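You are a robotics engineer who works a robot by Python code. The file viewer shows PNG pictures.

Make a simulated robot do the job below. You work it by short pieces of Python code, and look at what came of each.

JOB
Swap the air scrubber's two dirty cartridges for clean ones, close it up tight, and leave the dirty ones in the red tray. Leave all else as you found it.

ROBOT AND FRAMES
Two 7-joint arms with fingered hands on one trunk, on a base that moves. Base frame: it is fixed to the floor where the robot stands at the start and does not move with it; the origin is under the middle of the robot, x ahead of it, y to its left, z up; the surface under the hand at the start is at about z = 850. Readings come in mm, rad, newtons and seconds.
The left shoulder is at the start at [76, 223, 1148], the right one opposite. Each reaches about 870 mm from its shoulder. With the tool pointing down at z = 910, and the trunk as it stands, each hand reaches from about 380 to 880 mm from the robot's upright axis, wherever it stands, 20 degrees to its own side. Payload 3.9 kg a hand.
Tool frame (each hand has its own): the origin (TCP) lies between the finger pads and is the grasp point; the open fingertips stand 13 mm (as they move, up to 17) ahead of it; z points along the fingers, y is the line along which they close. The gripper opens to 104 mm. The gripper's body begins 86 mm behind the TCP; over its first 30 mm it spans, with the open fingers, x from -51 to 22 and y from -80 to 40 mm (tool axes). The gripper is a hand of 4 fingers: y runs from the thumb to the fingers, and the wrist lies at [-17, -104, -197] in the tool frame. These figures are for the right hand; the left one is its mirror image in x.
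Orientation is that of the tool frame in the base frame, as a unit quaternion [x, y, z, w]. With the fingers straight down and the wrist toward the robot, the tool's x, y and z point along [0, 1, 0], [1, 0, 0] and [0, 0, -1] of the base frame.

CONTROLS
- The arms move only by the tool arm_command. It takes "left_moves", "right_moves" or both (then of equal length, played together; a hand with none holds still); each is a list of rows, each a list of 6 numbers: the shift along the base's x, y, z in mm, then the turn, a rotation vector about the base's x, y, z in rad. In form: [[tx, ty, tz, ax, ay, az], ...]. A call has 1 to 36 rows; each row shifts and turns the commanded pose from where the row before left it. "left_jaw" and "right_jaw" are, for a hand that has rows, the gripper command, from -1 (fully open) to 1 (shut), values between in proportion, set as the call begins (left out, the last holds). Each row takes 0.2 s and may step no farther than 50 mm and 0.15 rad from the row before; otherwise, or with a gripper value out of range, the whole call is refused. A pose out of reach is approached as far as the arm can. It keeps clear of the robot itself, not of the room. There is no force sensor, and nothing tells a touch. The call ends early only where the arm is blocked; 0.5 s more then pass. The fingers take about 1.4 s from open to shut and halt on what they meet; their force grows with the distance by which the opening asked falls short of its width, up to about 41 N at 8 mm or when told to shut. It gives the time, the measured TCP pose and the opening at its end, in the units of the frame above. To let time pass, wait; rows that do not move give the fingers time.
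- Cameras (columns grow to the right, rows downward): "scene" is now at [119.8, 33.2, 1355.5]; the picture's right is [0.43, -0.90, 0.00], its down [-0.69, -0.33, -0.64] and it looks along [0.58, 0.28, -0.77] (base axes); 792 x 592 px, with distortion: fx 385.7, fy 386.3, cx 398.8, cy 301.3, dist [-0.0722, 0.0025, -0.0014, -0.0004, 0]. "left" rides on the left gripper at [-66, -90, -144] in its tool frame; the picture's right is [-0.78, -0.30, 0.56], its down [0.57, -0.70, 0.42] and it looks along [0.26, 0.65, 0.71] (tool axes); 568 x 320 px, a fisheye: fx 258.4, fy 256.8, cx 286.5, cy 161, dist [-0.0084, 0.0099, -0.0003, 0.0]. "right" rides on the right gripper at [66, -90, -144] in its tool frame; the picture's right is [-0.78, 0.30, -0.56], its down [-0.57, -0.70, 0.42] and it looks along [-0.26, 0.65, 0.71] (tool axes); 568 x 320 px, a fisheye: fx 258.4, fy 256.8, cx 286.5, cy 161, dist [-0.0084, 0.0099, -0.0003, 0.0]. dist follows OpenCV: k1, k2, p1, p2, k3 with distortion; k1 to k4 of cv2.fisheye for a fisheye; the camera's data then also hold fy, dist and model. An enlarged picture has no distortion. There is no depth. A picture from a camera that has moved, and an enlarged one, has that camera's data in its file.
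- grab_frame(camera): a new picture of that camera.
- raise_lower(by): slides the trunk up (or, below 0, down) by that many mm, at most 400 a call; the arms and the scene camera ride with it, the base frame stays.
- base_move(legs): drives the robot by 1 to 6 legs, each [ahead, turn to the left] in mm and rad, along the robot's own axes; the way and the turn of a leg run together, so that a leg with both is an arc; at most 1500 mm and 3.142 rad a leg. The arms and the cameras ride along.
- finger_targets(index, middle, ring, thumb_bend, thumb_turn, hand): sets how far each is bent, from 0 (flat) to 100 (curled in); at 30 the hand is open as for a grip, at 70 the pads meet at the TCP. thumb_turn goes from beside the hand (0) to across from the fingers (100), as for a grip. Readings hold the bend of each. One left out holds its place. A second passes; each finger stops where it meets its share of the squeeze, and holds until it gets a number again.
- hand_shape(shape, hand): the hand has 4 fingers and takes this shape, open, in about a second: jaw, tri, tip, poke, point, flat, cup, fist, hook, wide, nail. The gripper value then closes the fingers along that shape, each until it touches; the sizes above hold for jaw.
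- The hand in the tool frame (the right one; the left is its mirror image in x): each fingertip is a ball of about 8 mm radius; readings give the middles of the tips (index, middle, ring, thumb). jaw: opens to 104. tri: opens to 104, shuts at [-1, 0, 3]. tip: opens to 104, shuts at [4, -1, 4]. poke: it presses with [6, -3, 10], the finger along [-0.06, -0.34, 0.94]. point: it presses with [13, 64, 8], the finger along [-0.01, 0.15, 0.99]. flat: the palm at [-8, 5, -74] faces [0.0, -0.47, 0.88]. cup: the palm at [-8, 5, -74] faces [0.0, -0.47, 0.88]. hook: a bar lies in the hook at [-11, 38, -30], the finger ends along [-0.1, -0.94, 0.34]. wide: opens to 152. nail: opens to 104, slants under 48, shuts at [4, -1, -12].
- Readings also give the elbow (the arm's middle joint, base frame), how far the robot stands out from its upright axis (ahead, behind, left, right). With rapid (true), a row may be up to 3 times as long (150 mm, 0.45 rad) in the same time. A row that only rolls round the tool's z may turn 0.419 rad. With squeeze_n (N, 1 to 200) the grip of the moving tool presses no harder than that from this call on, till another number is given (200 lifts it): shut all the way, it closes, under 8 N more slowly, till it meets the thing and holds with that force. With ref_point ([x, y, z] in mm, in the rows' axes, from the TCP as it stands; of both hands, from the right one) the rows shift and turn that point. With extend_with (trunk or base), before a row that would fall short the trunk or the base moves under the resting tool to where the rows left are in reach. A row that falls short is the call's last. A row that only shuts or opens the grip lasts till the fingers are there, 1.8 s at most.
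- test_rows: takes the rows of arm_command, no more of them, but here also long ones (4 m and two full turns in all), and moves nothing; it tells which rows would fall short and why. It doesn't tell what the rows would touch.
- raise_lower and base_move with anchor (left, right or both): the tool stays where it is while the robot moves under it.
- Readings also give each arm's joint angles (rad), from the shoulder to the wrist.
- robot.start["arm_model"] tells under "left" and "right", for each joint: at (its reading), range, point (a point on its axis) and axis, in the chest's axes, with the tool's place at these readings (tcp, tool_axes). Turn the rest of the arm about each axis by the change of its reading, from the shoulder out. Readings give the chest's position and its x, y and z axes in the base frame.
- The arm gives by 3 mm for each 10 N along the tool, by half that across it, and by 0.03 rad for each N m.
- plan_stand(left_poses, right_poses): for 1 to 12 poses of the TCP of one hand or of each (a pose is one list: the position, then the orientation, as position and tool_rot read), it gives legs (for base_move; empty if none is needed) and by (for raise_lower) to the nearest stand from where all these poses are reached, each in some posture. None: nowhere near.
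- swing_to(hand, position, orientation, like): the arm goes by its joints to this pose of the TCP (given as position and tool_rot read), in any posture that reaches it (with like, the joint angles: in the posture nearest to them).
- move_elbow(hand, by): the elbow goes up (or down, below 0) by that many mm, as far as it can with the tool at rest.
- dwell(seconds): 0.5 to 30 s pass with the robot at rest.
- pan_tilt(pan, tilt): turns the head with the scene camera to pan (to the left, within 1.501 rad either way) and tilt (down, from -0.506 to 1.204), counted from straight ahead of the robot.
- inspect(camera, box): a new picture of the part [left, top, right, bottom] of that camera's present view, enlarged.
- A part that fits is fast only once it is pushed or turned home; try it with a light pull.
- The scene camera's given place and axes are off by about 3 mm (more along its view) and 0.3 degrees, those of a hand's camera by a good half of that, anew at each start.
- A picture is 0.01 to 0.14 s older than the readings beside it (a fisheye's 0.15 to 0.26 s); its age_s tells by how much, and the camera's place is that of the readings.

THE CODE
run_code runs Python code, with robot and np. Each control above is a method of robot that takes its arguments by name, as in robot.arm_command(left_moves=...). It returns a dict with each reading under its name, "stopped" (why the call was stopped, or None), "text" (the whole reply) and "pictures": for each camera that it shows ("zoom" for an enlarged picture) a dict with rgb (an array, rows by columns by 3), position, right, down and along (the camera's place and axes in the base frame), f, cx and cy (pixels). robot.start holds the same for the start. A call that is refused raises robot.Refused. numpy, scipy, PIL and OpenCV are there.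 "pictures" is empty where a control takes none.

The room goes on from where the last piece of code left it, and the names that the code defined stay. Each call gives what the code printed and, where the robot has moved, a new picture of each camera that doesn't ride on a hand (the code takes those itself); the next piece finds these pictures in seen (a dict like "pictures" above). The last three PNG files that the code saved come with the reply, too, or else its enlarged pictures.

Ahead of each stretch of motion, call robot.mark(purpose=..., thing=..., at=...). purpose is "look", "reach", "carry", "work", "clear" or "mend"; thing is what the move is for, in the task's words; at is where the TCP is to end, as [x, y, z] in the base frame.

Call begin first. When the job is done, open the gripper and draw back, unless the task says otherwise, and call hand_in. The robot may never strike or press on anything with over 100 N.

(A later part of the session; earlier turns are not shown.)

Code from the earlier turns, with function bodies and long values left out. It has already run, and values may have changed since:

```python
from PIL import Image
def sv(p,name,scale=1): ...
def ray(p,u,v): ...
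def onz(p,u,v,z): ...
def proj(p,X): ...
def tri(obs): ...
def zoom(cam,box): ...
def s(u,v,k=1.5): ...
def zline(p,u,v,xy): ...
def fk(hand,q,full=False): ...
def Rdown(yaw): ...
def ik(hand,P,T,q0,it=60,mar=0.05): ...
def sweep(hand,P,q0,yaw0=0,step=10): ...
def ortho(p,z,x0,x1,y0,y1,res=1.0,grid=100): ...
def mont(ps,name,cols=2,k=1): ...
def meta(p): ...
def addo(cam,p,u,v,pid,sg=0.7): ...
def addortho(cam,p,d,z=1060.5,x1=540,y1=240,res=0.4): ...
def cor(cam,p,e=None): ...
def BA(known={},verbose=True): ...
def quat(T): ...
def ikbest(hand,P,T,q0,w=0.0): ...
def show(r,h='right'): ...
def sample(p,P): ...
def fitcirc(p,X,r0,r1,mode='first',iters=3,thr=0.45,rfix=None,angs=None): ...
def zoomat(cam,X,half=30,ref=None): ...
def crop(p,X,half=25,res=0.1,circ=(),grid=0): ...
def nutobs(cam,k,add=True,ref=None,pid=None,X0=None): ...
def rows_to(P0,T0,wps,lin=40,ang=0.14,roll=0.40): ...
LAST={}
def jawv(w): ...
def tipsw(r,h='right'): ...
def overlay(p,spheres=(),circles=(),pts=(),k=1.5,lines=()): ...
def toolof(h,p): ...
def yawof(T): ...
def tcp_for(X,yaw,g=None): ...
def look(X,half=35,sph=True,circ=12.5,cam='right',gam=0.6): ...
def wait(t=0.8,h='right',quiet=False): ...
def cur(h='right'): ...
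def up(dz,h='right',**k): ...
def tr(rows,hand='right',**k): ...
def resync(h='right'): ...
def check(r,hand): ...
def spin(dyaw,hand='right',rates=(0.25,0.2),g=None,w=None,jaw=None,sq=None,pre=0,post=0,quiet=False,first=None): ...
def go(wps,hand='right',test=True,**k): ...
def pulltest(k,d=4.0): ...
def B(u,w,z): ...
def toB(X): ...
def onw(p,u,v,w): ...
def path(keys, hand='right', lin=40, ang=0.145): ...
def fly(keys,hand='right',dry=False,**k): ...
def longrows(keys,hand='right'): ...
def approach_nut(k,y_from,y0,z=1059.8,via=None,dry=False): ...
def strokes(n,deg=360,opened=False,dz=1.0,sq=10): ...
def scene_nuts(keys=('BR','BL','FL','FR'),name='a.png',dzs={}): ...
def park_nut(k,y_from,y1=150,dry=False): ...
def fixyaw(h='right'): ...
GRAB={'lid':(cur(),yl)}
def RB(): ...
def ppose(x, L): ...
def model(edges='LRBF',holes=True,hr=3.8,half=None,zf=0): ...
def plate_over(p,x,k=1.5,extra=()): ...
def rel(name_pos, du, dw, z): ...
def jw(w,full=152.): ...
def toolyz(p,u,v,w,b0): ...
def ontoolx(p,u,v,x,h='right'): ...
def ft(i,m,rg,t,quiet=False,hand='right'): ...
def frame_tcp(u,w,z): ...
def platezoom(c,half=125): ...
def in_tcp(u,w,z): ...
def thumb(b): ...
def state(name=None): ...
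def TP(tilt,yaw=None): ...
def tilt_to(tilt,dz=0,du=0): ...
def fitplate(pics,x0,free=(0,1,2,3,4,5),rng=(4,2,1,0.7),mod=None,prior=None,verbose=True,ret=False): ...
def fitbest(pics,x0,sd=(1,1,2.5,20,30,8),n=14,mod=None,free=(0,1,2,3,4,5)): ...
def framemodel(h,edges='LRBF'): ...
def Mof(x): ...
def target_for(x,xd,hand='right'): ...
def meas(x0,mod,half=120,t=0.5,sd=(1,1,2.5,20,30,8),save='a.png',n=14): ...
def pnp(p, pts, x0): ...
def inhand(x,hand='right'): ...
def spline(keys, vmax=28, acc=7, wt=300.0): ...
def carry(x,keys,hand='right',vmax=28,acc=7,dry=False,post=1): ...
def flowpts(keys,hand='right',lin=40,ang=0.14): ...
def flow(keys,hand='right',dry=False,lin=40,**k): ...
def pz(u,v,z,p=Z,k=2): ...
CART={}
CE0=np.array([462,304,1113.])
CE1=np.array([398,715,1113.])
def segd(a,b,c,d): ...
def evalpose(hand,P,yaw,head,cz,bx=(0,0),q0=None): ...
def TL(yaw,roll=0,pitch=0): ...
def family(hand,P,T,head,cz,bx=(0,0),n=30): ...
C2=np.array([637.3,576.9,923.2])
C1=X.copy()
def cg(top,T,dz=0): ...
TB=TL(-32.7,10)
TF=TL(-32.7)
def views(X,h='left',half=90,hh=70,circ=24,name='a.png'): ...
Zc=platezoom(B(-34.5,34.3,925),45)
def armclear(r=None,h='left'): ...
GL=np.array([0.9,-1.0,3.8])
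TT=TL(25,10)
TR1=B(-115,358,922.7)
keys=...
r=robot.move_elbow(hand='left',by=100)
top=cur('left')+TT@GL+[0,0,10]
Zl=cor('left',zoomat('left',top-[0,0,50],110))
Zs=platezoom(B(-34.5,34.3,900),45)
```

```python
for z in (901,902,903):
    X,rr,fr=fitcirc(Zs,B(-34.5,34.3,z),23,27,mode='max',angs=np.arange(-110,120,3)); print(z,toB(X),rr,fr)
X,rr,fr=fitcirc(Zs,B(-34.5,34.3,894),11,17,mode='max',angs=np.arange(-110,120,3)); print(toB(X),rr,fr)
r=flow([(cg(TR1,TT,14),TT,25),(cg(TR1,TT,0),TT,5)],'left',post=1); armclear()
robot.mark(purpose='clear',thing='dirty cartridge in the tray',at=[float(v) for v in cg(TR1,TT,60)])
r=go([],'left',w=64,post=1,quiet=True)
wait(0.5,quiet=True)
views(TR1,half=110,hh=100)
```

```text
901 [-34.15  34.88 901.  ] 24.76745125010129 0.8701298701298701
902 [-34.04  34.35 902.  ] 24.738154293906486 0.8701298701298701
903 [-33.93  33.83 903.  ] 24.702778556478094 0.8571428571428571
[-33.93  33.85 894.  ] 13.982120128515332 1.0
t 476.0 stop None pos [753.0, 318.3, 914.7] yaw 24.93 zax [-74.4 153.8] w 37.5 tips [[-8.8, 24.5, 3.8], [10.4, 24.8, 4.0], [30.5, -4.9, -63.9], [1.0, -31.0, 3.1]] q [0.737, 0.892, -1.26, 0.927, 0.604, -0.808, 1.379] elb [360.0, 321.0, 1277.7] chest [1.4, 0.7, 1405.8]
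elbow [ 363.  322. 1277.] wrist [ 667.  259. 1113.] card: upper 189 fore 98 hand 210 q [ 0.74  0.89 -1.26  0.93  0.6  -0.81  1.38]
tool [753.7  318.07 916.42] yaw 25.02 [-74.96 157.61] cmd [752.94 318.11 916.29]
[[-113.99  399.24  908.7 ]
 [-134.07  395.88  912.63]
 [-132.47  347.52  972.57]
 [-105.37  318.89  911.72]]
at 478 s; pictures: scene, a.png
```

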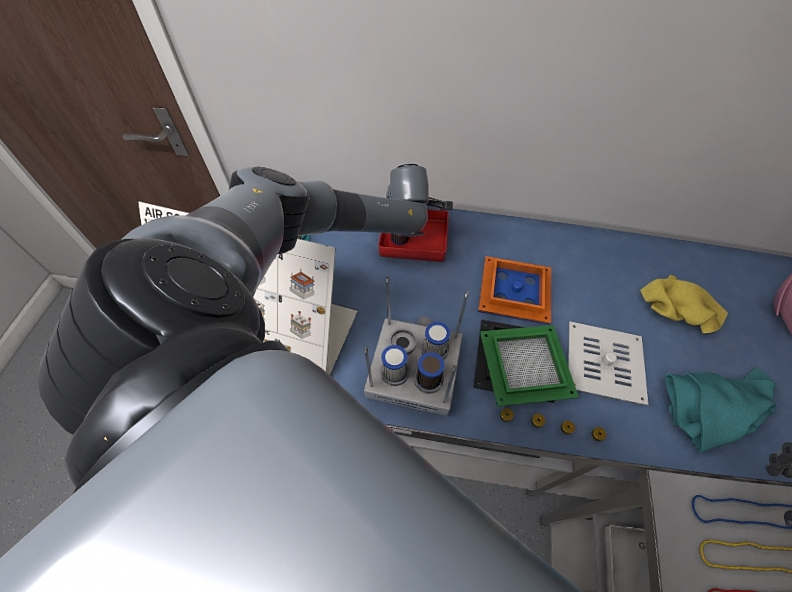

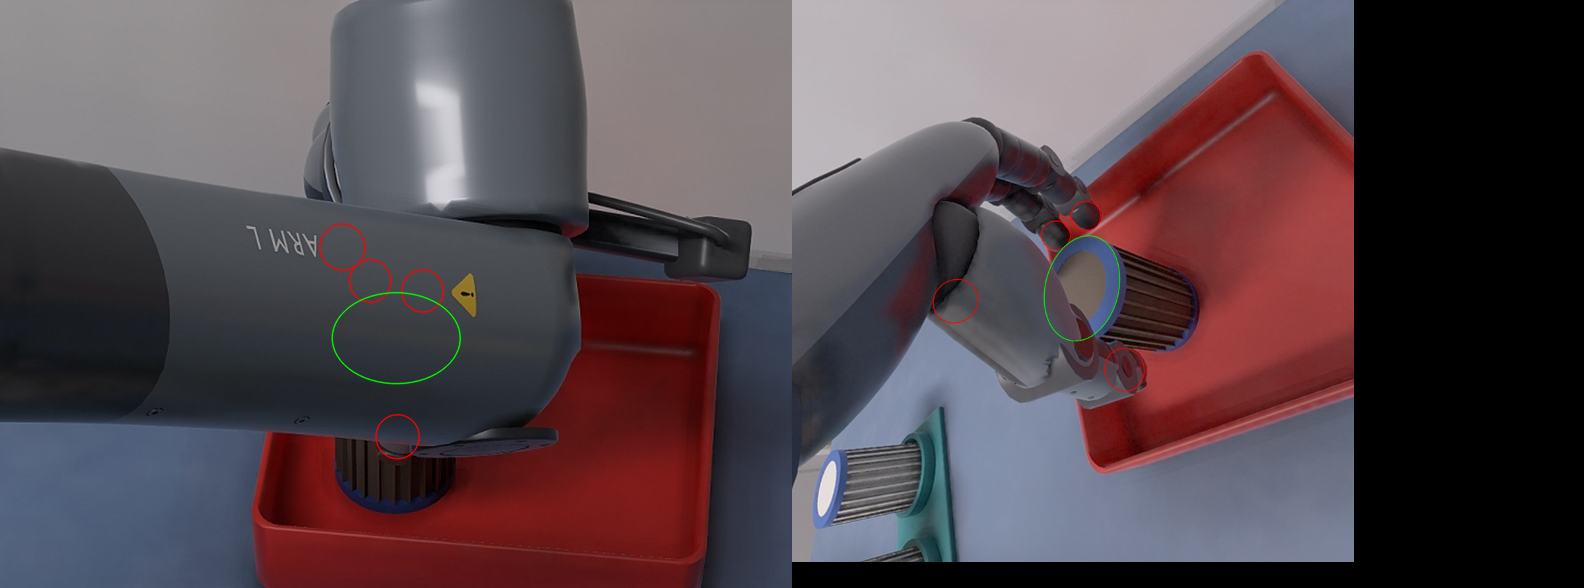

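```python
T1=TL(98,10)
F=family('left',cg(C1,T1),T1,-0.274,1406); print(' '.join('%d/%.2f/%d'%f[:3] for f in F[::3]))
keys=[(cg(TR1,TT,20),TT,10),(cg(TR1,TT,60),TT,25),(cg(np.array([665,440,1030.]),TL(62,10)),TL(62,10)),(cg(C1+[8,-12,0],TL(94,10),90),TL(94,10)),(cg(C1,T1,45),T1,22)]
print(flow(keys+[(cg(C1,T1,0),T1)],'left',dry=True))
robot.mark(purpose='reach',thing='clean cartridge',at=[float(v) for v in cg(C1,T1)])
r=flow(keys,'left',w=62,post=1); armclear()
wait(0.5,quiet=True)
views(C1,half=160,hh=110)
```

```text
1193/0.61/40 1196/0.56/40 1212/0.53/47 1245/0.57/62 1250/0.58/64 1277/0.64/76 1289/0.67/82 1311/0.75/92 1330/0.83/101 1355/0.59/113
(18, 'every row is in reach')
t 481.5 stop None pos [576.7, 541.5, 959.9] yaw 97.86 zax [-165.8  -29.3] w 61.8 tips [[-11.0, 37.7, 4.0], [10.7, 37.9, 4.0], [30.1, -7.6, -53.8], [0.0, -40.0, 2.9]] q [0.489, 1.297, -1.075, 1.18, 1.033, -1.367, 2.089] elb [298.6, 419.7, 1335.5] chest [0.8, 0.7, 1407.2]
elbow [ 301.  421. 1332.] wrist [ 606.  441. 1158.] card: upper 261 fore 121 hand 160 q [ 0.49  1.3  -1.08  1.18  1.03 -1.37  2.09]
tool [574.98 544.   962.1 ] yaw 97.77 [-170.25  -25.78] cmd [574.71 542.15 961.79]
[[-406.11  247.61  954.26]
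 [-408.03  226.31  957.91]
 [-363.82  213.36 1018.45]
 [-329.52  230.82  957.71]]
at 482 s; pictures: scene, a.png
```

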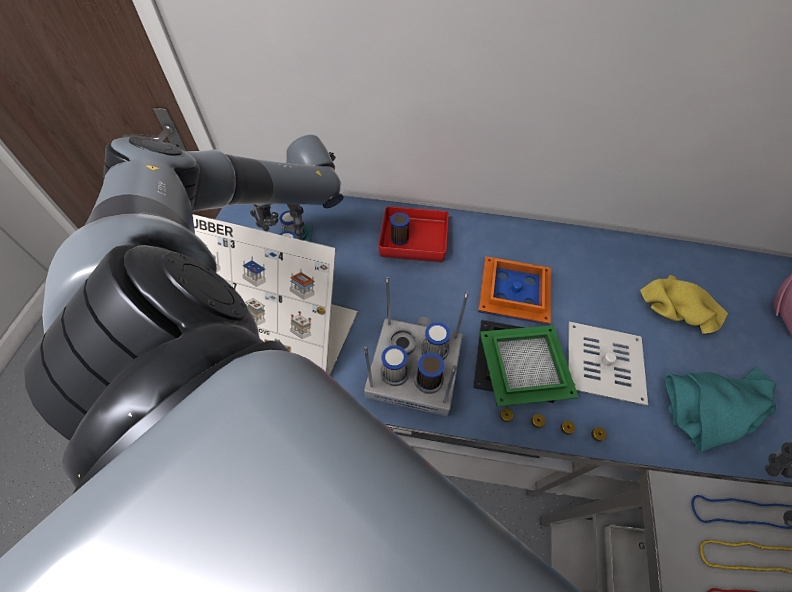

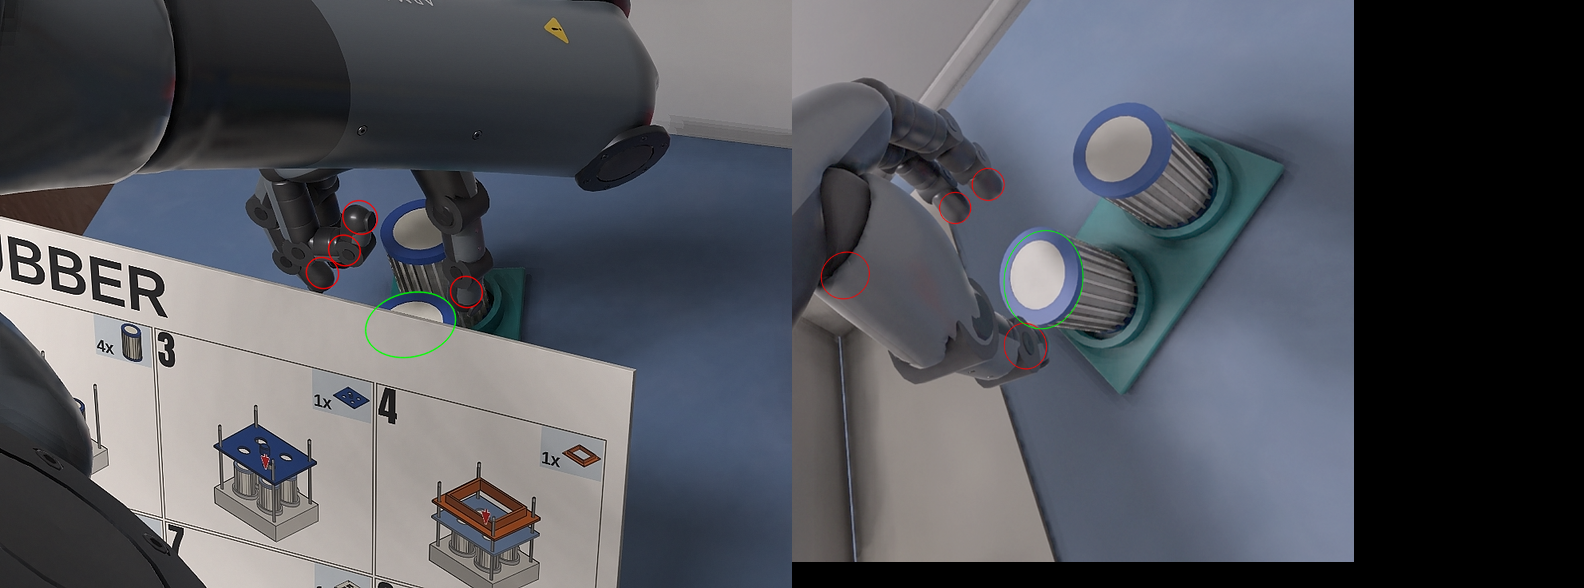

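```python
r=flow([(cg(C1,T1,16),T1,16),(cg(C1,T1,0),T1,8)],'left',quiet=True); armclear()
r=go([],'left',jaw=1,sq=15,post=3,quiet=True); show(r,'left')
SB=B(-34,34,964); SF=B(34,-34,964)
robot.mark(purpose='carry',thing='clean cartridge to the back-left socket',at=[float(v) for v in cg(SB,TB)])
keys=[(cg(C1,T1,4),T1,4),(cg(C1,T1,22),T1,9),(cg(C1,T1,85),T1,25),(cg(np.array([620,400,1070.]),TL(55,10)),TL(55,10)),(cg(B(-35,170,1085),TL(-5,10)),TL(-5,10)),(cg(B(-26,62,1068),TL(-30,10)),TL(-30,10)),(cg(SB,TB,72),TB,22),(cg(SB,TB,30),TB,21),(cg(SB,TB,15),TB,8)]
print(flow(keys,'left',dry=True))
r=flow(keys,'left',post=1); armclear()
wait(0.5,quiet=True)
views(SB+[0,0,15],half=70,hh=70)
Zc=platezoom(B(-34,34,925),45); Image.fromarray(overlay(Zc,circles=[(B(-34,34,909),24),(B(-34,34,903),29.2),(B(-34,34,979),24)])).save('b.png')
```

```text
elbow [ 312.  397. 1299.] wrist [ 608.  441. 1113.] card: upper 229 fore 87 hand 165 q [ 0.5   1.15 -1.11  0.99  1.   -1.31  2.07]
t 485.3 stop None pos [575.0, 542.3, 916.3] yaw 98.07 zax [-169.9  -25.9] w 39.3 tips [[-9.6, 26.4, 3.7], [11.2, 25.5, 4.1], [29.8, -7.3, -62.2], [0.5, -31.1, 2.9]] q [0.499, 1.157, -1.105, 0.993, 0.997, -1.302, 2.066] elb [310.3, 398.7, 1300.9] chest [0.6, 0.5, 1407.2]
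(30, 'every row is in reach')
t 492.0 stop None pos [452.7, 169.4, 971.9] yaw -32.80 zax [ 92.9 145.9] w 38.8 tips [[-9.6, 26.4, 3.7], [11.2, 25.5, 4.1], [30.1, -5.0, -64.4], [0.5, -31.1, 2.9]] q [0.192, 1.545, -1.23, 2.227, -0.229, -0.675, 1.443] elb [239.9, 463.9, 1376.4] chest [1.0, 0.2, 1407.7]
elbow [ 240.  463. 1376.] wrist [ 356.  211. 1168.] card: upper 328 fore 151 hand 130 q [ 0.19  1.54 -1.23  2.23 -0.23 -0.68  1.44]
tool [453.26 168.4  972.42] yaw -32.64 [ 93.53 145.52] cmd [452.09 169.07 972.59]
[[  -7.25   46.98  966.46]
 [ -22.43   60.87  969.64]
 [ -48.77   44.23 1040.41]
 [ -54.81   13.22  969.08]]
at 492 s; pictures: scene, a.png, b.png
```

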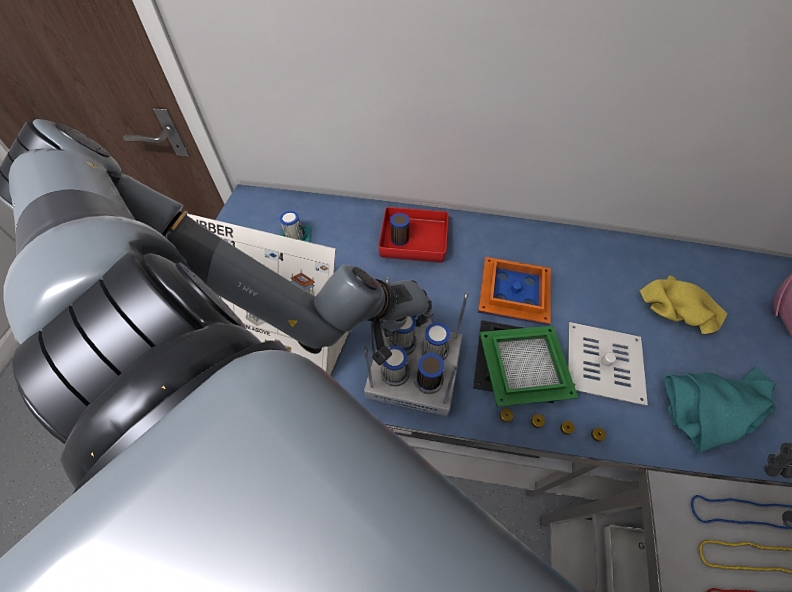

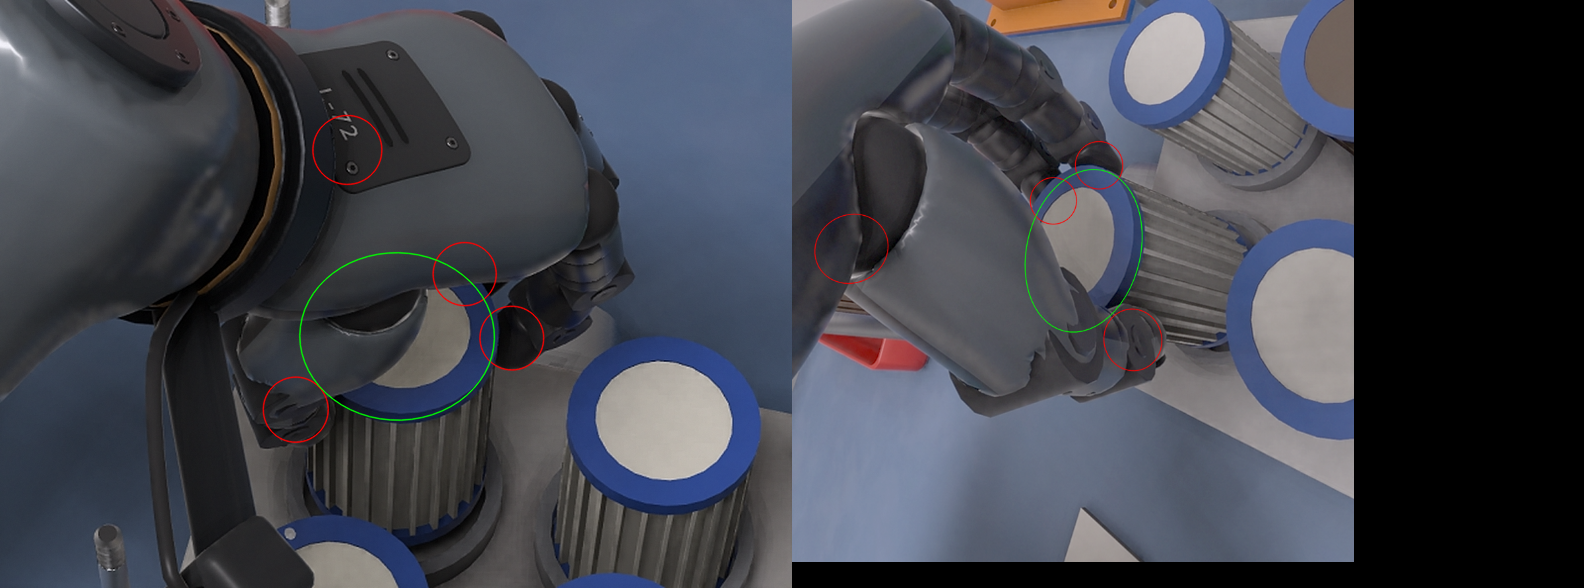

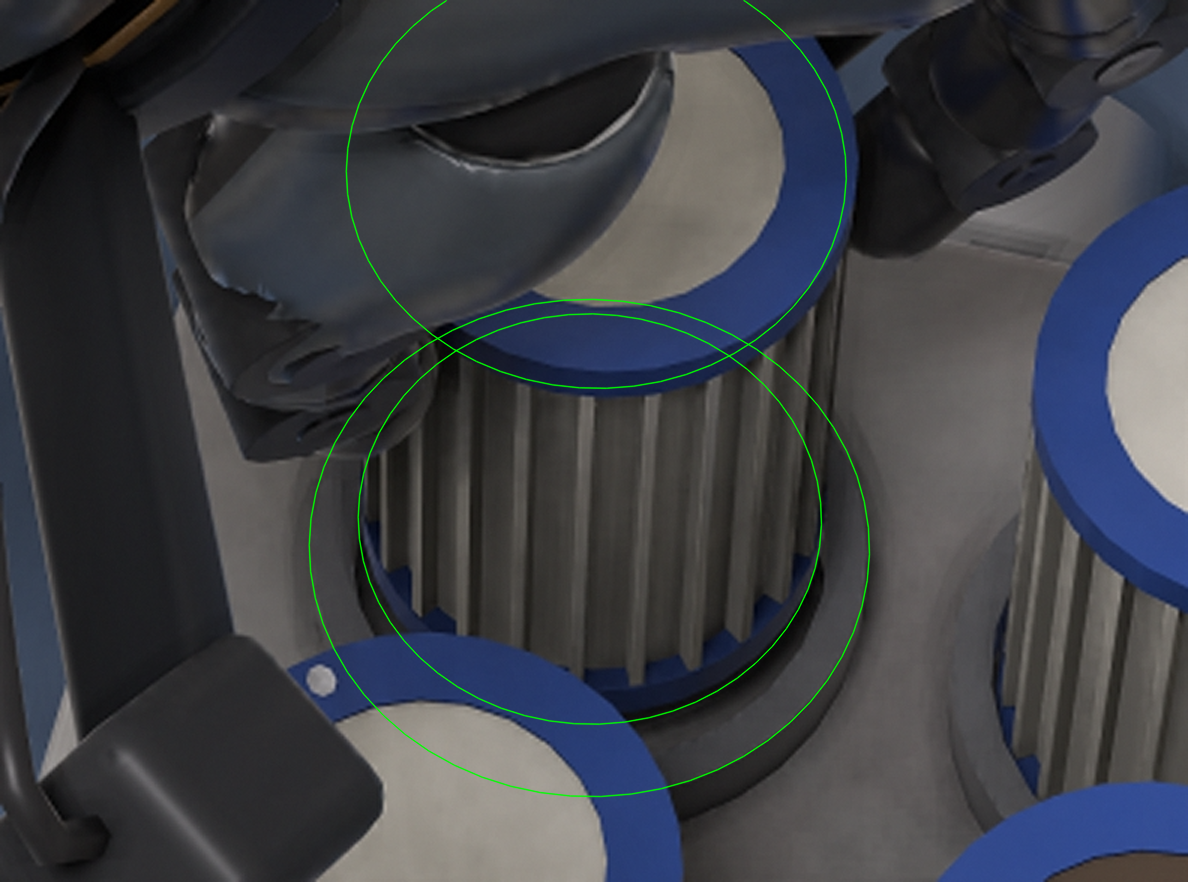

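```python
def refcam(cam,refs,p=None,rr=(14,20)):
    # shift of the hand camera that makes known cartridge tops fit
    p=p or robot.grab_frame(camera=cam)['pictures'][cam]; A=np.zeros((3,3)); b=np.zeros(3); obs=[]
    for X0 in refs:
        z=cor(cam,zoomat(cam,X0,40,p)); X,r_,fr=fitcirc(z,X0,*rr,mode='max'); d=X-z['position']; d/=np.linalg.norm(d)
        M=np.eye(3)-np.outer(d,d); A+=M; b+=M@(X0-X); obs.append((M,X0-X)); print('  ref',(X-X0).round(2),'r %.2f inl %.2f'%(r_,fr))
    dd=np.linalg.solve(A+0.01*np.eye(3),b); print('  cam shift',dd,[round(float(np.linalg.norm(M@(dd-e))),2) for M,e in obs]); return dd
def shifted(z,dd): z=dict(z); z['position']=z['position']+dd; return z
def cylmodel(arcs):
    L=[];N=[]
    for r_,z,a0,a1 in arcs:
        for a in np.radians(np.arange(a0,a1,3.)):
            n=np.array([-np.sin(a),np.cos(a),0]); L.append(r_*n+[0,0,z]); N.append(n)
    return np.array(L),np.array(N)
def cylover(z,x,k=1.0):
    an=np.radians(np.arange(0,361,6.)); c=lambda r_,h:ppose(x,np.stack([r_*np.cos(an),r_*np.sin(an),h+0*an],1))
    return overlay(z,k=k,lines=[c(24,0),c(16.9,0),c(24,-70)])
pl=robot.grab_frame(camera='left')['pictures']['left']
dd=refcam('left',[CART['FL'],CART['BR'],CART['FR']],pl)
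Zh=shifted(cor('left',zoomat('left',SB+[0,0,-5],55,pl)),dd)
MC=cylmodel([(16.9,0,-190,-40),(24,0,-190,-60),(24,-4,-190,-110),(24,-70,-185,-110),(24,-70,90,140)])
xc=fitbest([Zc,Zh],[-33.3,35,981,0,0,0],sd=(0.7,0.7,1.5,15,15,0),n=20,mod=MC,free=(0,1,2,3,4))
print('bottom',toB(ppose(xc,[[0,0,-70]])[0]))
mont([cylover(Zc,xc),cylover(Zh,xc)],'a.png',2)
```

```text
ref [0.41 0.4  0.  ] r 16.80 inl 1.00
  ref [0.17 0.54 0.  ] r 16.70 inl 1.00
  ref [0.32 0.29 0.  ] r 16.90 inl 1.00
  cam shift [-0.39 -0.39  0.12] [0.07, 0.13, 0.13]
plate u -33.07 w 34.55 z 981.27 tiltu -17.7 tiltw 2.1 yaw 0.0 mrad inl 233
bottom [-33.22  33.31 911.28]
at 492 s; pictures: a.png
```

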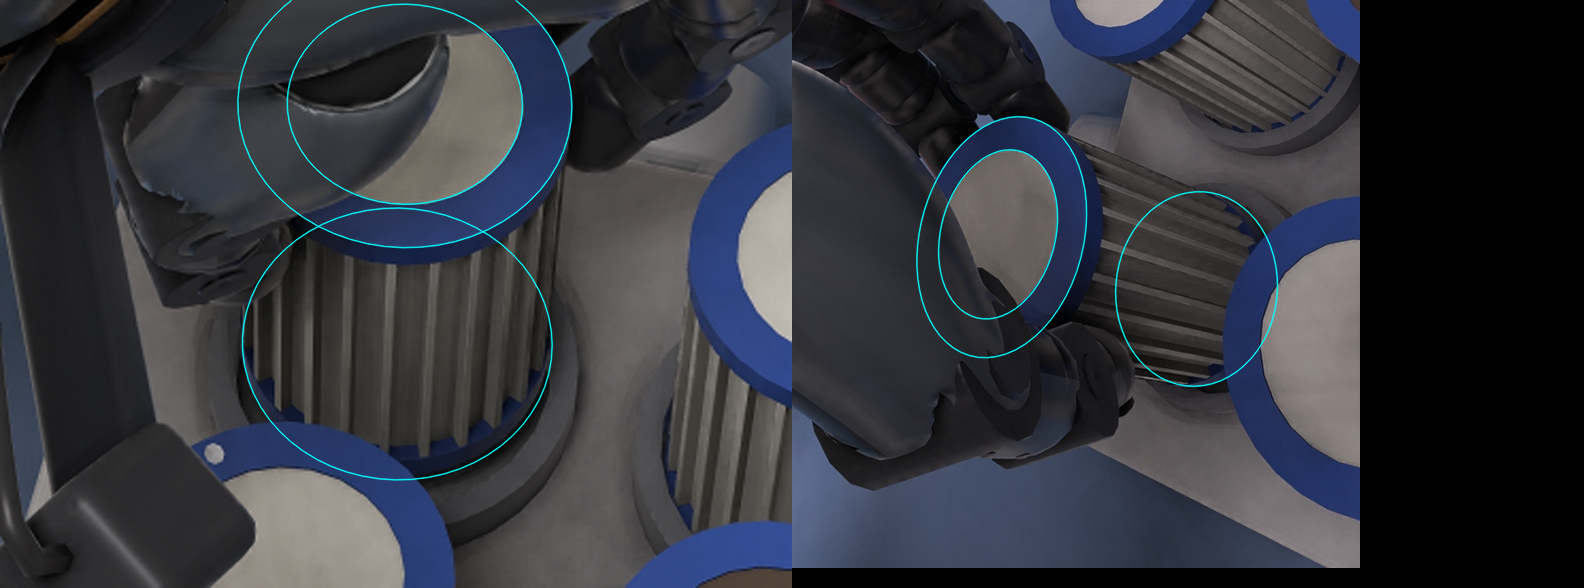

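```python
def dB(du,dw,dz): return B(du,dw,dz)-B(0,0,0)
robot.mark(purpose='work',thing='clean cartridge into the back-left socket',at=[float(v) for v in cur('left')+dB(-0.7,-0.2,-18.5)])
P=cur('left')
r=go([(P+dB(-0.7,-0.2,-4),None,4),(P+dB(-0.7,-0.2,-18.5),None,3.7)],'left',post=1)
wait(0.5,quiet=True)
Zc=platezoom(B(-34,34,925),45); pl=robot.grab_frame(camera='left')['pictures']['left']
dd=refcam('left',[CART['FL'],CART['BR'],CART['FR']],pl)
Zh=shifted(cor('left',zoomat('left',SB+[0,0,-20],55,pl)),dd)
MT=cylmodel([(16.9,0,-190,-40),(24,0,-190,-60),(24,-4,-190,-110)])
xc=fitbest([Zc,Zh],[-34,34,964,0,0,0],sd=(0.7,0.7,2.5,15,15,0),n=20,mod=MT,free=(0,1,2))
mont([cylover(Zc,xc),cylover(Zh,xc)],'a.png',2)
```

```text
t 493.9 stop None pos [453.5, 168.7, 955.8] yaw -32.64 zax [ 91.  145.2] w 38.8 tips [[-9.6, 26.4, 3.7], [11.2, 25.5, 4.1], [30.1, -5.0, -64.4], [-1.2, -30.7, 3.7]] q [0.175, 1.494, -1.232, 2.171, -0.26, -0.667, 1.452] elb [241.2, 459.8, 1364.0] chest [0.7, 0.2, 1407.8]
  ref [1.21 0.33 0.  ] r 17.03 inl 1.00
  ref [ 2.09 -0.33  0.  ] r 16.93 inl 1.00
  ref [ 1.27 -0.72  0.  ] r 17.14 inl 1.00
  cam shift [-0.36 -0.08 -1.57] [0.1, 0.08, 0.12]
plate u -33.73 w 33.19 z 964.56 tiltu 0.0 tiltw 0.0 yaw 0.0 mrad inl 175
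at 494 s; pictures: scene, a.png
```

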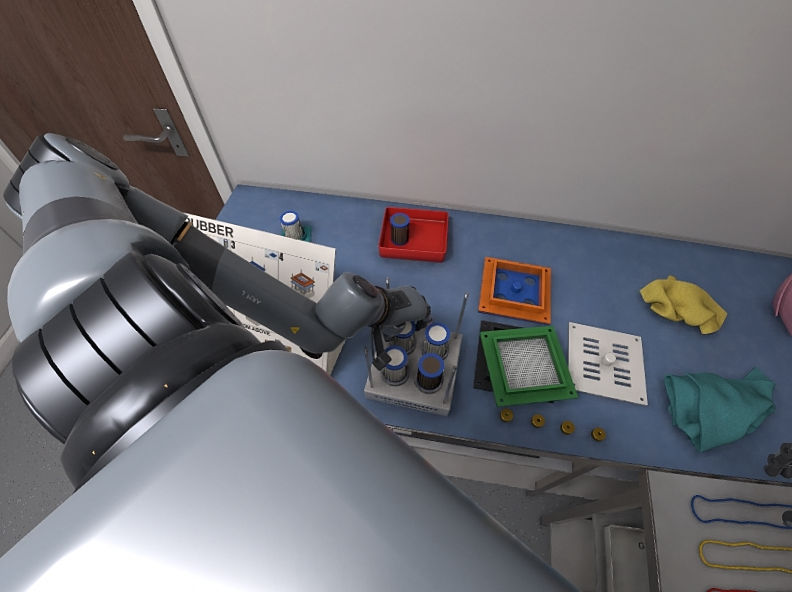

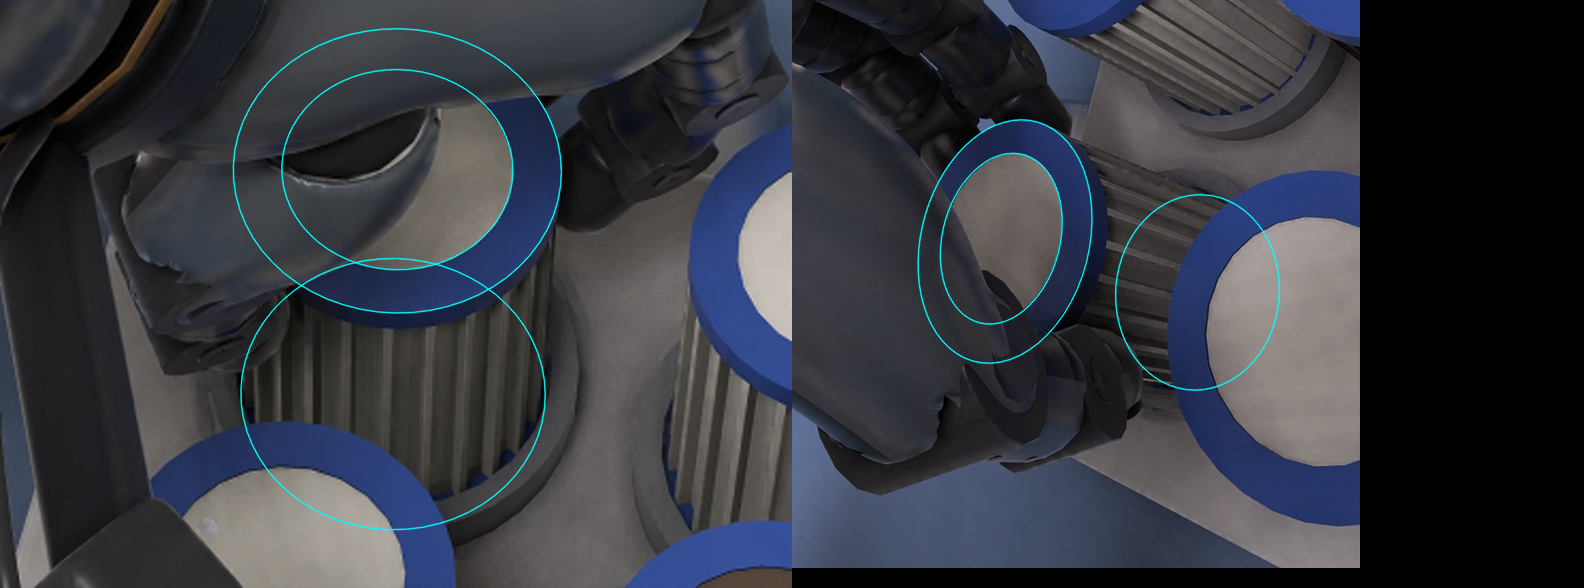

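```python
robot.mark(purpose='clear',thing='clean cartridge, back left',at=[float(v) for v in cg(SB,TB,32)])
r=go([],'left',w=62,post=1,quiet=True)
keys=[(cg(SB,TB,12),TB,8),(cg(SB,TB,36),TB,16),(cg(B(0,0,964),TL(-32.7,5),48),TL(-32.7,5),26),(cg(CART['FR'],TF,38),TF,26),(cg(CART['FR'],TF,18),TF,12),(cg(CART['FR'],TF,0),TF,8)]
print(flow(keys,'left',dry=True))
robot.mark(purpose='reach',thing='dirty cartridge, front right',at=[float(v) for v in cg(CART['FR'],TF)])
r=flow(keys,'left',post=1); armclear()
wait(0.5,quiet=True)
views(CART['FR'],half=110,hh=90)
Zc=platezoom(SB-[0,0,20],60); X,rr,fr=fitcirc(Zc,SB,14,20,mode='max'); print(toB(X),rr,fr)
```

```text
(13, 'every row is in reach')
t 499.0 stop None pos [402.6, 88.2, 957.3] yaw -32.61 zax [-3.7  2.5] w 61.2 tips [[-10.1, 38.3, 4.9], [10.6, 38.8, 4.0], [29.8, -6.4, -54.3], [-0.2, -40.0, 3.2]] q [0.183, 1.358, -1.274, 2.257, -0.227, -0.742, 1.459] elb [244.8, 451.7, 1322.0] chest [-0.0, -1.0, 1409.8]
elbow [ 242.  449. 1325.] wrist [ 323.  158. 1155.] card: upper 288 fore 194 hand 202 q [ 0.18  1.36 -1.27  2.26 -0.23 -0.74  1.46]
tool [401.83  89.09 958.88] yaw -32.57 [-0.25  4.24] cmd [401.09  88.69 957.8 ]
[[  70.54  -12.02  952.33]
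 [  56.24    2.96  953.23]
 [  10.92  -15.32 1011.73]
 [   8.25  -60.47  954.38]]
[-36.18  35.55 964.  ] 17.430095859074733 0.16216216216216217
at 500 s; pictures: scene, a.png
```

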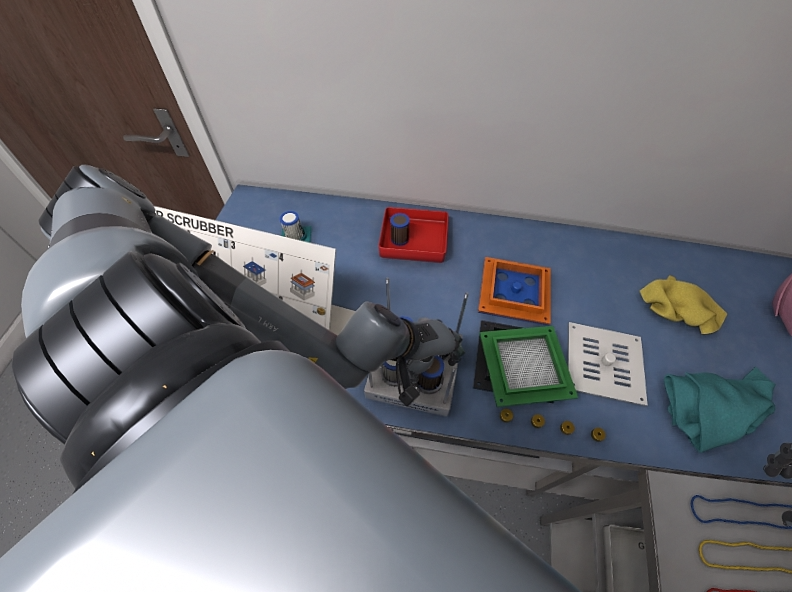

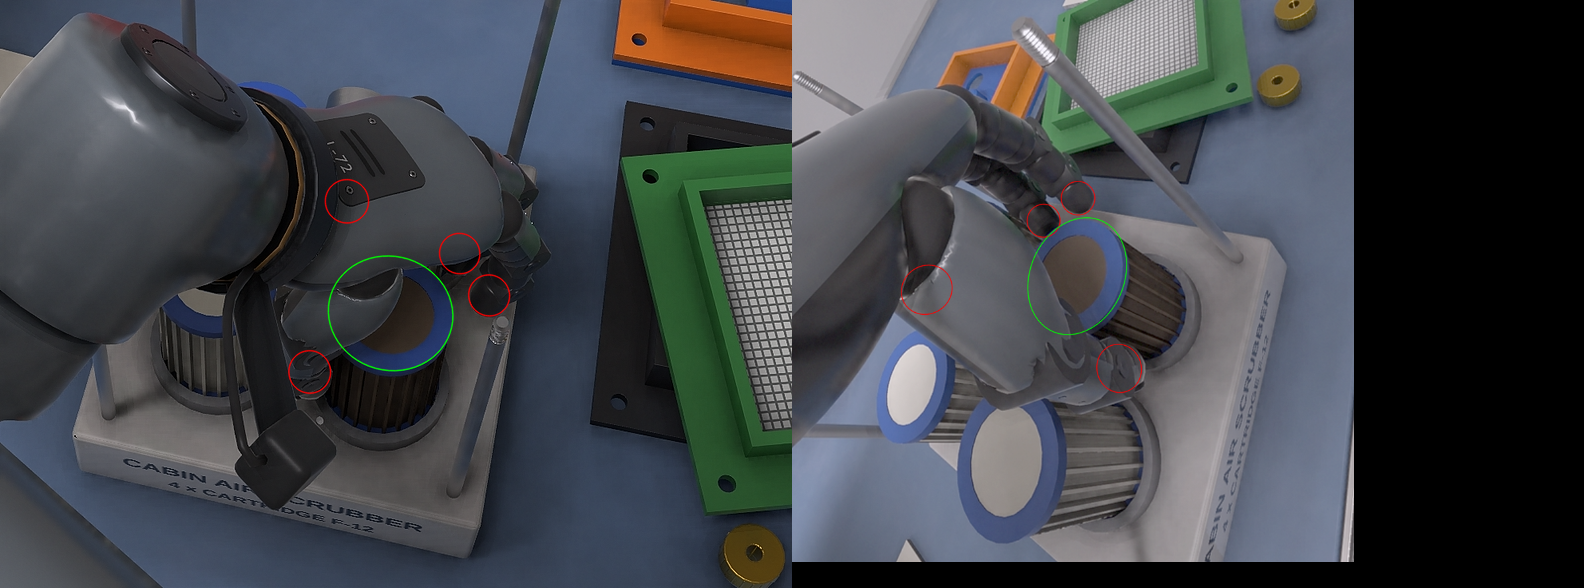

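```python
r=go([],'left',jaw=1,sq=15,post=3,quiet=True); show(r,'left')
TR2=B(-42,362,922.7); T2=TL(20); X=CART['FR']
robot.mark(purpose='carry',thing='dirty cartridge to the red tray',at=[float(v) for v in cg(TR2,T2)])
keys=[(cg(X,TF,4),TF,4),(cg(X,TF,22),TF,9),(cg(X,TF,88),TF,25),(cg(B(10,10,1064),TL(-30)),TL(-30),28),(cg(B(-2,150,1080),TL(-15)),TL(-15)),(cg(TR2+[-35,-8,120],TL(14)),TL(14)),(cg(TR2,T2,65),T2,35),(cg(TR2,T2,14),T2,25),(cg(TR2,T2,0),T2,5)]
print(flow(keys,'left',dry=True))
r=flow(keys,'left',post=1); armclear()
wait(0.5,quiet=True)
views(TR2,half=110,hh=100)
Zs=platezoom(B(34,-34,900),45)
X,rr,fr=fitcirc(Zs,B(34,-34,903),23,27,mode='max',angs=np.arange(-110,120,3)); print(toB(X),rr,fr)
X,rr,fr=fitcirc(Zs,B(34,-34,894),11,17,mode='max'); print(toB(X),rr,fr)
Zc=platezoom(SB-[0,0,20],60); X,rr,fr=fitcirc(Zc,SB,14,20,mode='max'); print(toB(X),rr,fr)
```

```text
t 501.2 stop None pos [402.6, 88.2, 957.3] yaw -32.61 zax [-3.7  2.5] w 39.9 tips [[-9.4, 26.4, 4.2], [10.8, 26.8, 3.7], [30.6, -6.6, -59.9], [-0.4, -29.9, 2.9]] q [0.183, 1.358, -1.274, 2.257, -0.225, -0.744, 1.459] elb [244.8, 451.7, 1322.0] chest [-0.0, -1.0, 1409.8]
(25, 'every row is in reach')
t 506.9 stop None pos [773.2, 249.0, 916.7] yaw 20.11 zax [ 1.  -5.6] w 39.8 tips [[-9.4, 26.4, 4.2], [11.1, 25.8, 3.7], [29.5, -4.7, -64.2], [-0.9, -30.3, 2.9]] q [0.953, 0.89, -1.712, 0.949, 0.764, -0.548, 1.651] elb [390.5, 301.0, 1313.2] chest [0.3, -1.0, 1410.3]
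elbow [ 389.  301. 1314.] wrist [ 669.  227. 1114.] card: upper 213 fore 127 hand 220 q [ 0.95  0.89 -1.71  0.95  0.76 -0.55  1.65]
tool [773.85 249.37 917.93] yaw 20.13 [0.61 2.3 ] cmd [772.09 248.11 916.5 ]
[[-36.18 391.62 912.71]
 [-56.41 388.24 913.16]
 [-70.69 355.53 981.02]
 [-36.9  334.29 914.02]]
[ 34.09 -34.22 903.  ] 24.74055552049207 0.961038961038961
[ 34.1  -34.13 894.  ] 13.972125590366058 1.0
[-34.02  33.05 964.  ] 16.816405340743287 1.0
at 507 s; pictures: scene, a.png
```

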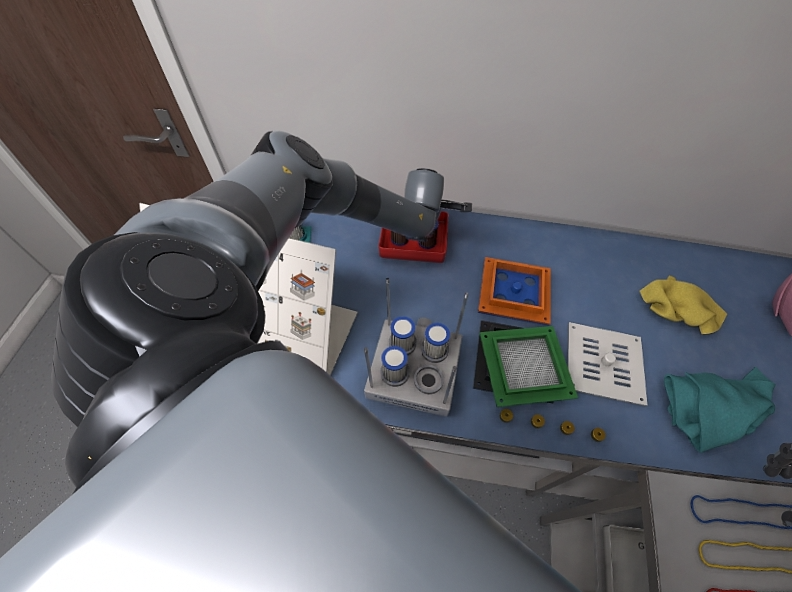

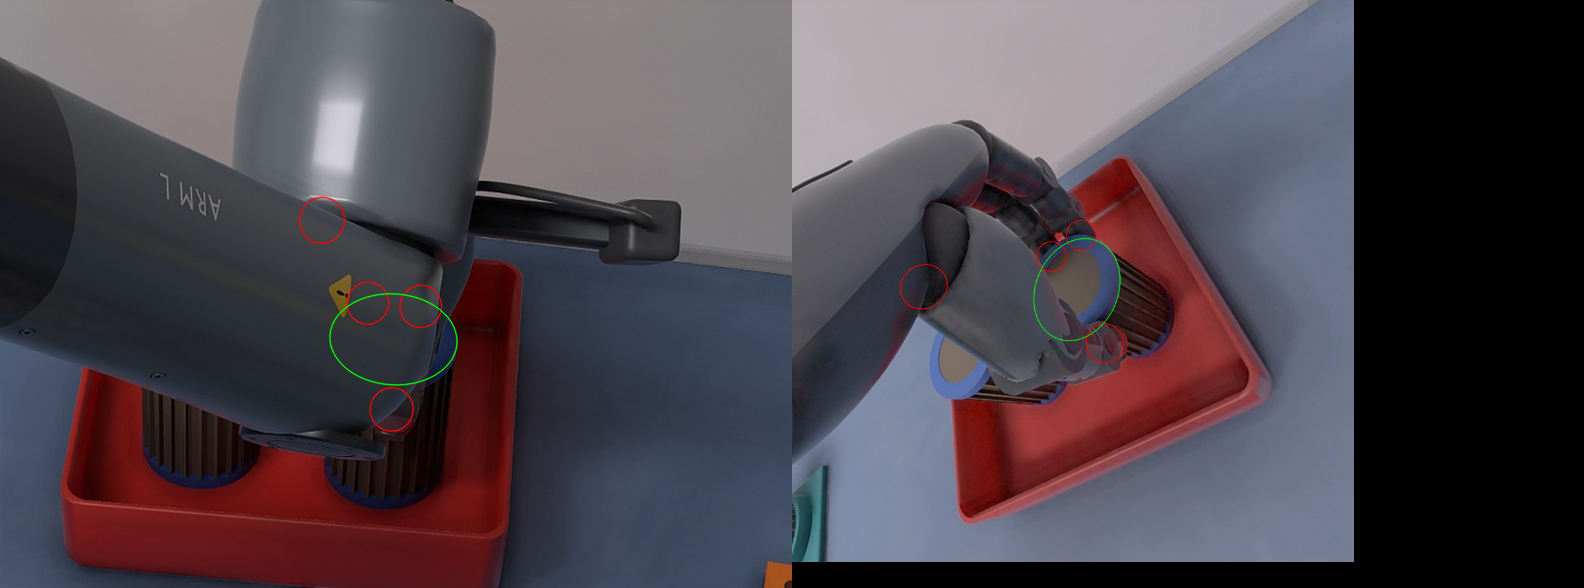

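```python
robot.mark(purpose='clear',thing='dirty cartridge in the tray',at=[float(v) for v in cg(TR2,T2,60)])
r=go([],'left',w=62,post=1,quiet=True)
T3=TL(78)
F=family('left',cg(C2,T3),T3,-0.274,1408); print(' '.join('%d/%.2f/%d'%f[:3] for f in F[::3]))
keys=[(cg(TR2,T2,18),T2,9),(cg(TR2,T2,60),T2,25),(cg(np.array([705,420,1030.]),TL(50)),TL(50)),(cg(C2+[6,-14,0],TL(74),85),TL(74)),(cg(C2,T3,34),T3,24)]
print(flow(keys+[(cg(C2,T3,0),T3)],'left',dry=True))
robot.mark(purpose='reach',thing='second clean cartridge',at=[float(v) for v in cg(C2,T3)])
r=flow(keys,'left',post=1); armclear()
wait(0.5,quiet=True)
views(C2,half=160,hh=110)
```

```text
1213/0.53/50 1217/0.59/51 1223/0.63/53 1246/0.70/63 1257/0.73/68 1267/0.76/72 1284/0.79/80 1298/0.81/87 1316/0.84/95 1339/0.63/106
(17, 'every row is in reach')
t 512.7 stop None pos [639.2, 577.4, 951.4] yaw 77.94 zax [-2.6 -5.8] w 61.9 tips [[-10.2, 39.1, 3.8], [11.6, 38.9, 3.9], [29.6, -7.1, -54.1], [0.2, -40.1, 3.0]] q [0.822, 1.325, -1.744, 1.056, 1.141, -0.785, 2.033] elb [332.7, 404.9, 1364.8] chest [-0.2, 0.0, 1405.8]
elbow [ 331.  405. 1363.] wrist [ 600.  480. 1149.] card: upper 275 fore 128 hand 167 q [ 0.82  1.32 -1.74  1.06  1.14 -0.78  2.03]
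tool [639.44 579.04 952.76] yaw 77.95 [-4.11 -2.95] cmd [638.39 577.69 951.  ]
[[-422.81  329.18  947.04]
 [-431.62  309.23  946.98]
 [-397.43  274.08 1005.28]
 [-354.96  287.04  948.35]]
at 513 s; pictures: scene, a.png
```

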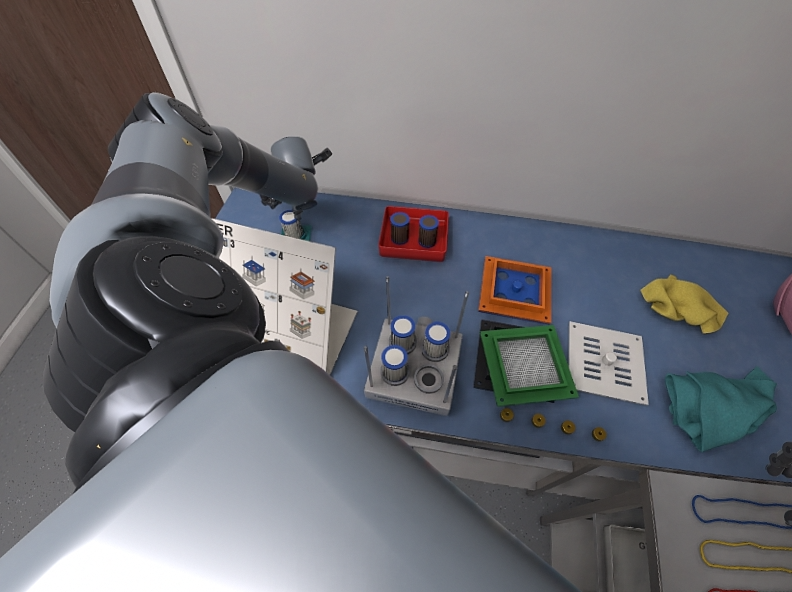

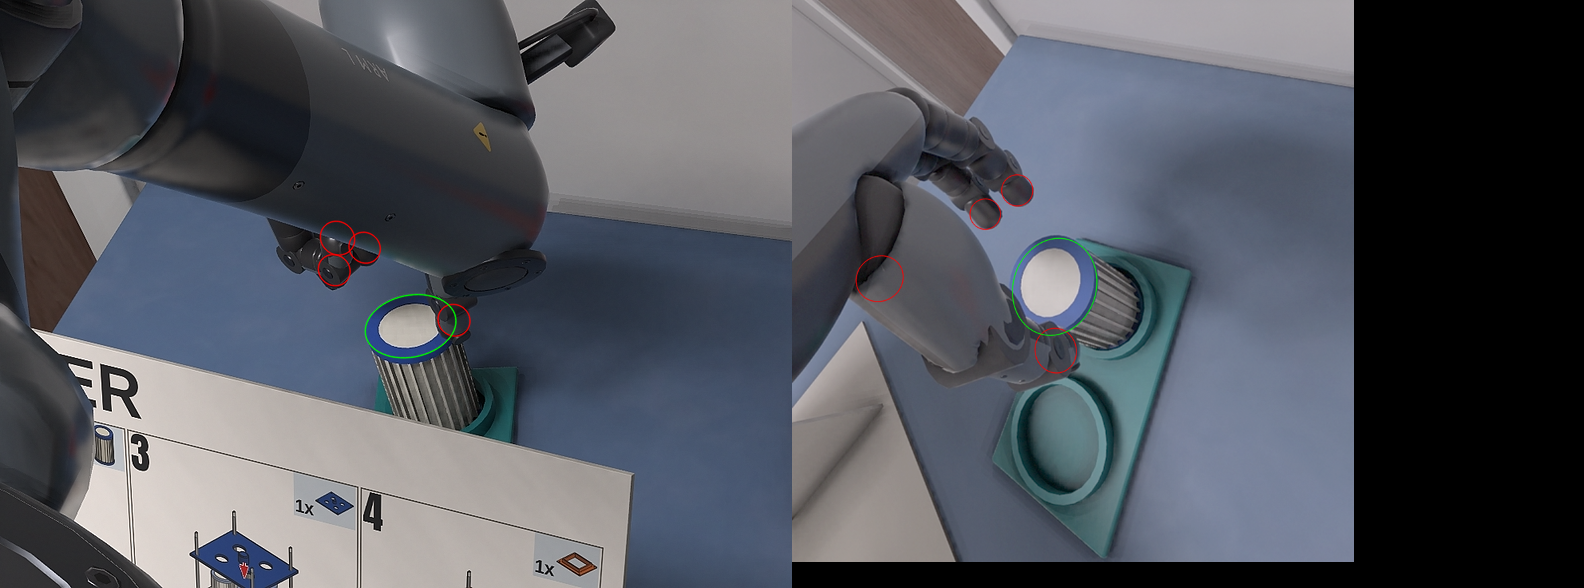

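```python
r=flow([(cg(C2,T3,16),T3,18),(cg(C2,T3,0),T3,8)],'left',quiet=True); armclear()
r=go([],'left',jaw=1,sq=15,post=3,quiet=True); show(r,'left')
robot.mark(purpose='carry',thing='clean cartridge to the front-right socket',at=[float(v) for v in cg(SF,TF)])
keys=[(cg(C2,T3,4),T3,4),(cg(C2,T3,22),T3,9),(cg(C2,T3,75),T3,27),(cg(np.array([640,400,1065.]),TL(45)),TL(45),46),(cg(B(-5,160,1080),TL(-12)),TL(-12),46),(cg(B(8,15,1064),TL(-30)),TL(-30)),(cg(SF,TF,80),TF,26),(cg(SF,TF,30),TF,25),(cg(SF,TF,14),TF,8)]
print(flow(keys,'left',dry=True))
r=flow(keys,'left',post=1); armclear()
wait(0.5,quiet=True)
def cartpose(S,dz,refs,mod,free,name='a.png'):
    Zc=platezoom(S+[0,0,dz-45],48); pl=robot.grab_frame(camera='left')['pictures']['left']
    dd=refcam('left',refs,pl); Zh=shifted(cor('left',zoomat('left',S+[0,0,dz-25],58,pl)),dd); b=toB(S)
    xc=fitbest([Zc,Zh],[b[0],b[1],b[2]+dz+1,0,0,0],sd=(0.7,0.7,1.5,15,15,0),n=20,mod=mod,free=free)
    print('bottom',toB(ppose(xc,[[0,0,-70]])[0])); mont([cylover(Zc,xc),cylover(Zh,xc)],name,2); return xc
MC2=cylmodel([(16.9,0,-190,-40),(24,0,-190,-60),(24,-4,-190,-110),(24,-70,-260,-110)])
xc=cartpose(SF,14,[CART['FL'],B(-34.02,33.05,964)],MC2,(0,1,2,3,4))
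```

```text
elbow [ 337.  389. 1331.] wrist [ 600.  480. 1115.] card: upper 245 fore 103 hand 163 q [ 0.77  1.21 -1.74  0.9   1.17 -0.74  2.01]
t 516.0 stop None pos [638.4, 576.8, 918.2] yaw 77.94 zax [-0.6 -6. ] w 39.0 tips [[-8.3, 26.0, 3.9], [10.7, 26.8, 3.5], [30.1, -7.1, -61.9], [0.0, -30.1, 2.3]] q [0.766, 1.208, -1.735, 0.904, 1.168, -0.74, 2.014] elb [338.7, 388.8, 1331.6] chest [0.2, 0.3, 1405.8]
(29, 'every row is in reach')
t 522.3 stop None pos [401.2, 88.9, 970.8] yaw -32.51 zax [-6.2 -1.1] w 39.0 tips [[-8.3, 26.0, 3.9], [11.4, 25.5, 3.5], [29.3, -5.3, -64.3], [0.0, -30.1, 2.3]] q [0.672, 1.45, -1.782, 2.288, -0.321, -0.745, 1.761] elb [292.7, 432.6, 1377.1] chest [-1.1, -0.6, 1408.5]
elbow [ 294.  433. 1375.] wrist [ 321.  158. 1167.] card: upper 300 fore 197 hand 203 q [ 0.67  1.45 -1.78  2.29 -0.32 -0.74  1.76]
  ref [-0.03  0.44  0.  ] r 16.81 inl 1.00
  ref [0.34 0.5  0.  ] r 16.76 inl 1.00
  cam shift [ 0.42 -0.09 -0.68] [0.03, 0.03]
plate u 35.31 w -33.81 z 978.65 tiltu -6.3 tiltw -4.8 yaw 0.0 mrad inl 277
bottom [ 35.64 -34.25 908.65]
at 523 s; pictures: scene, a.png
```

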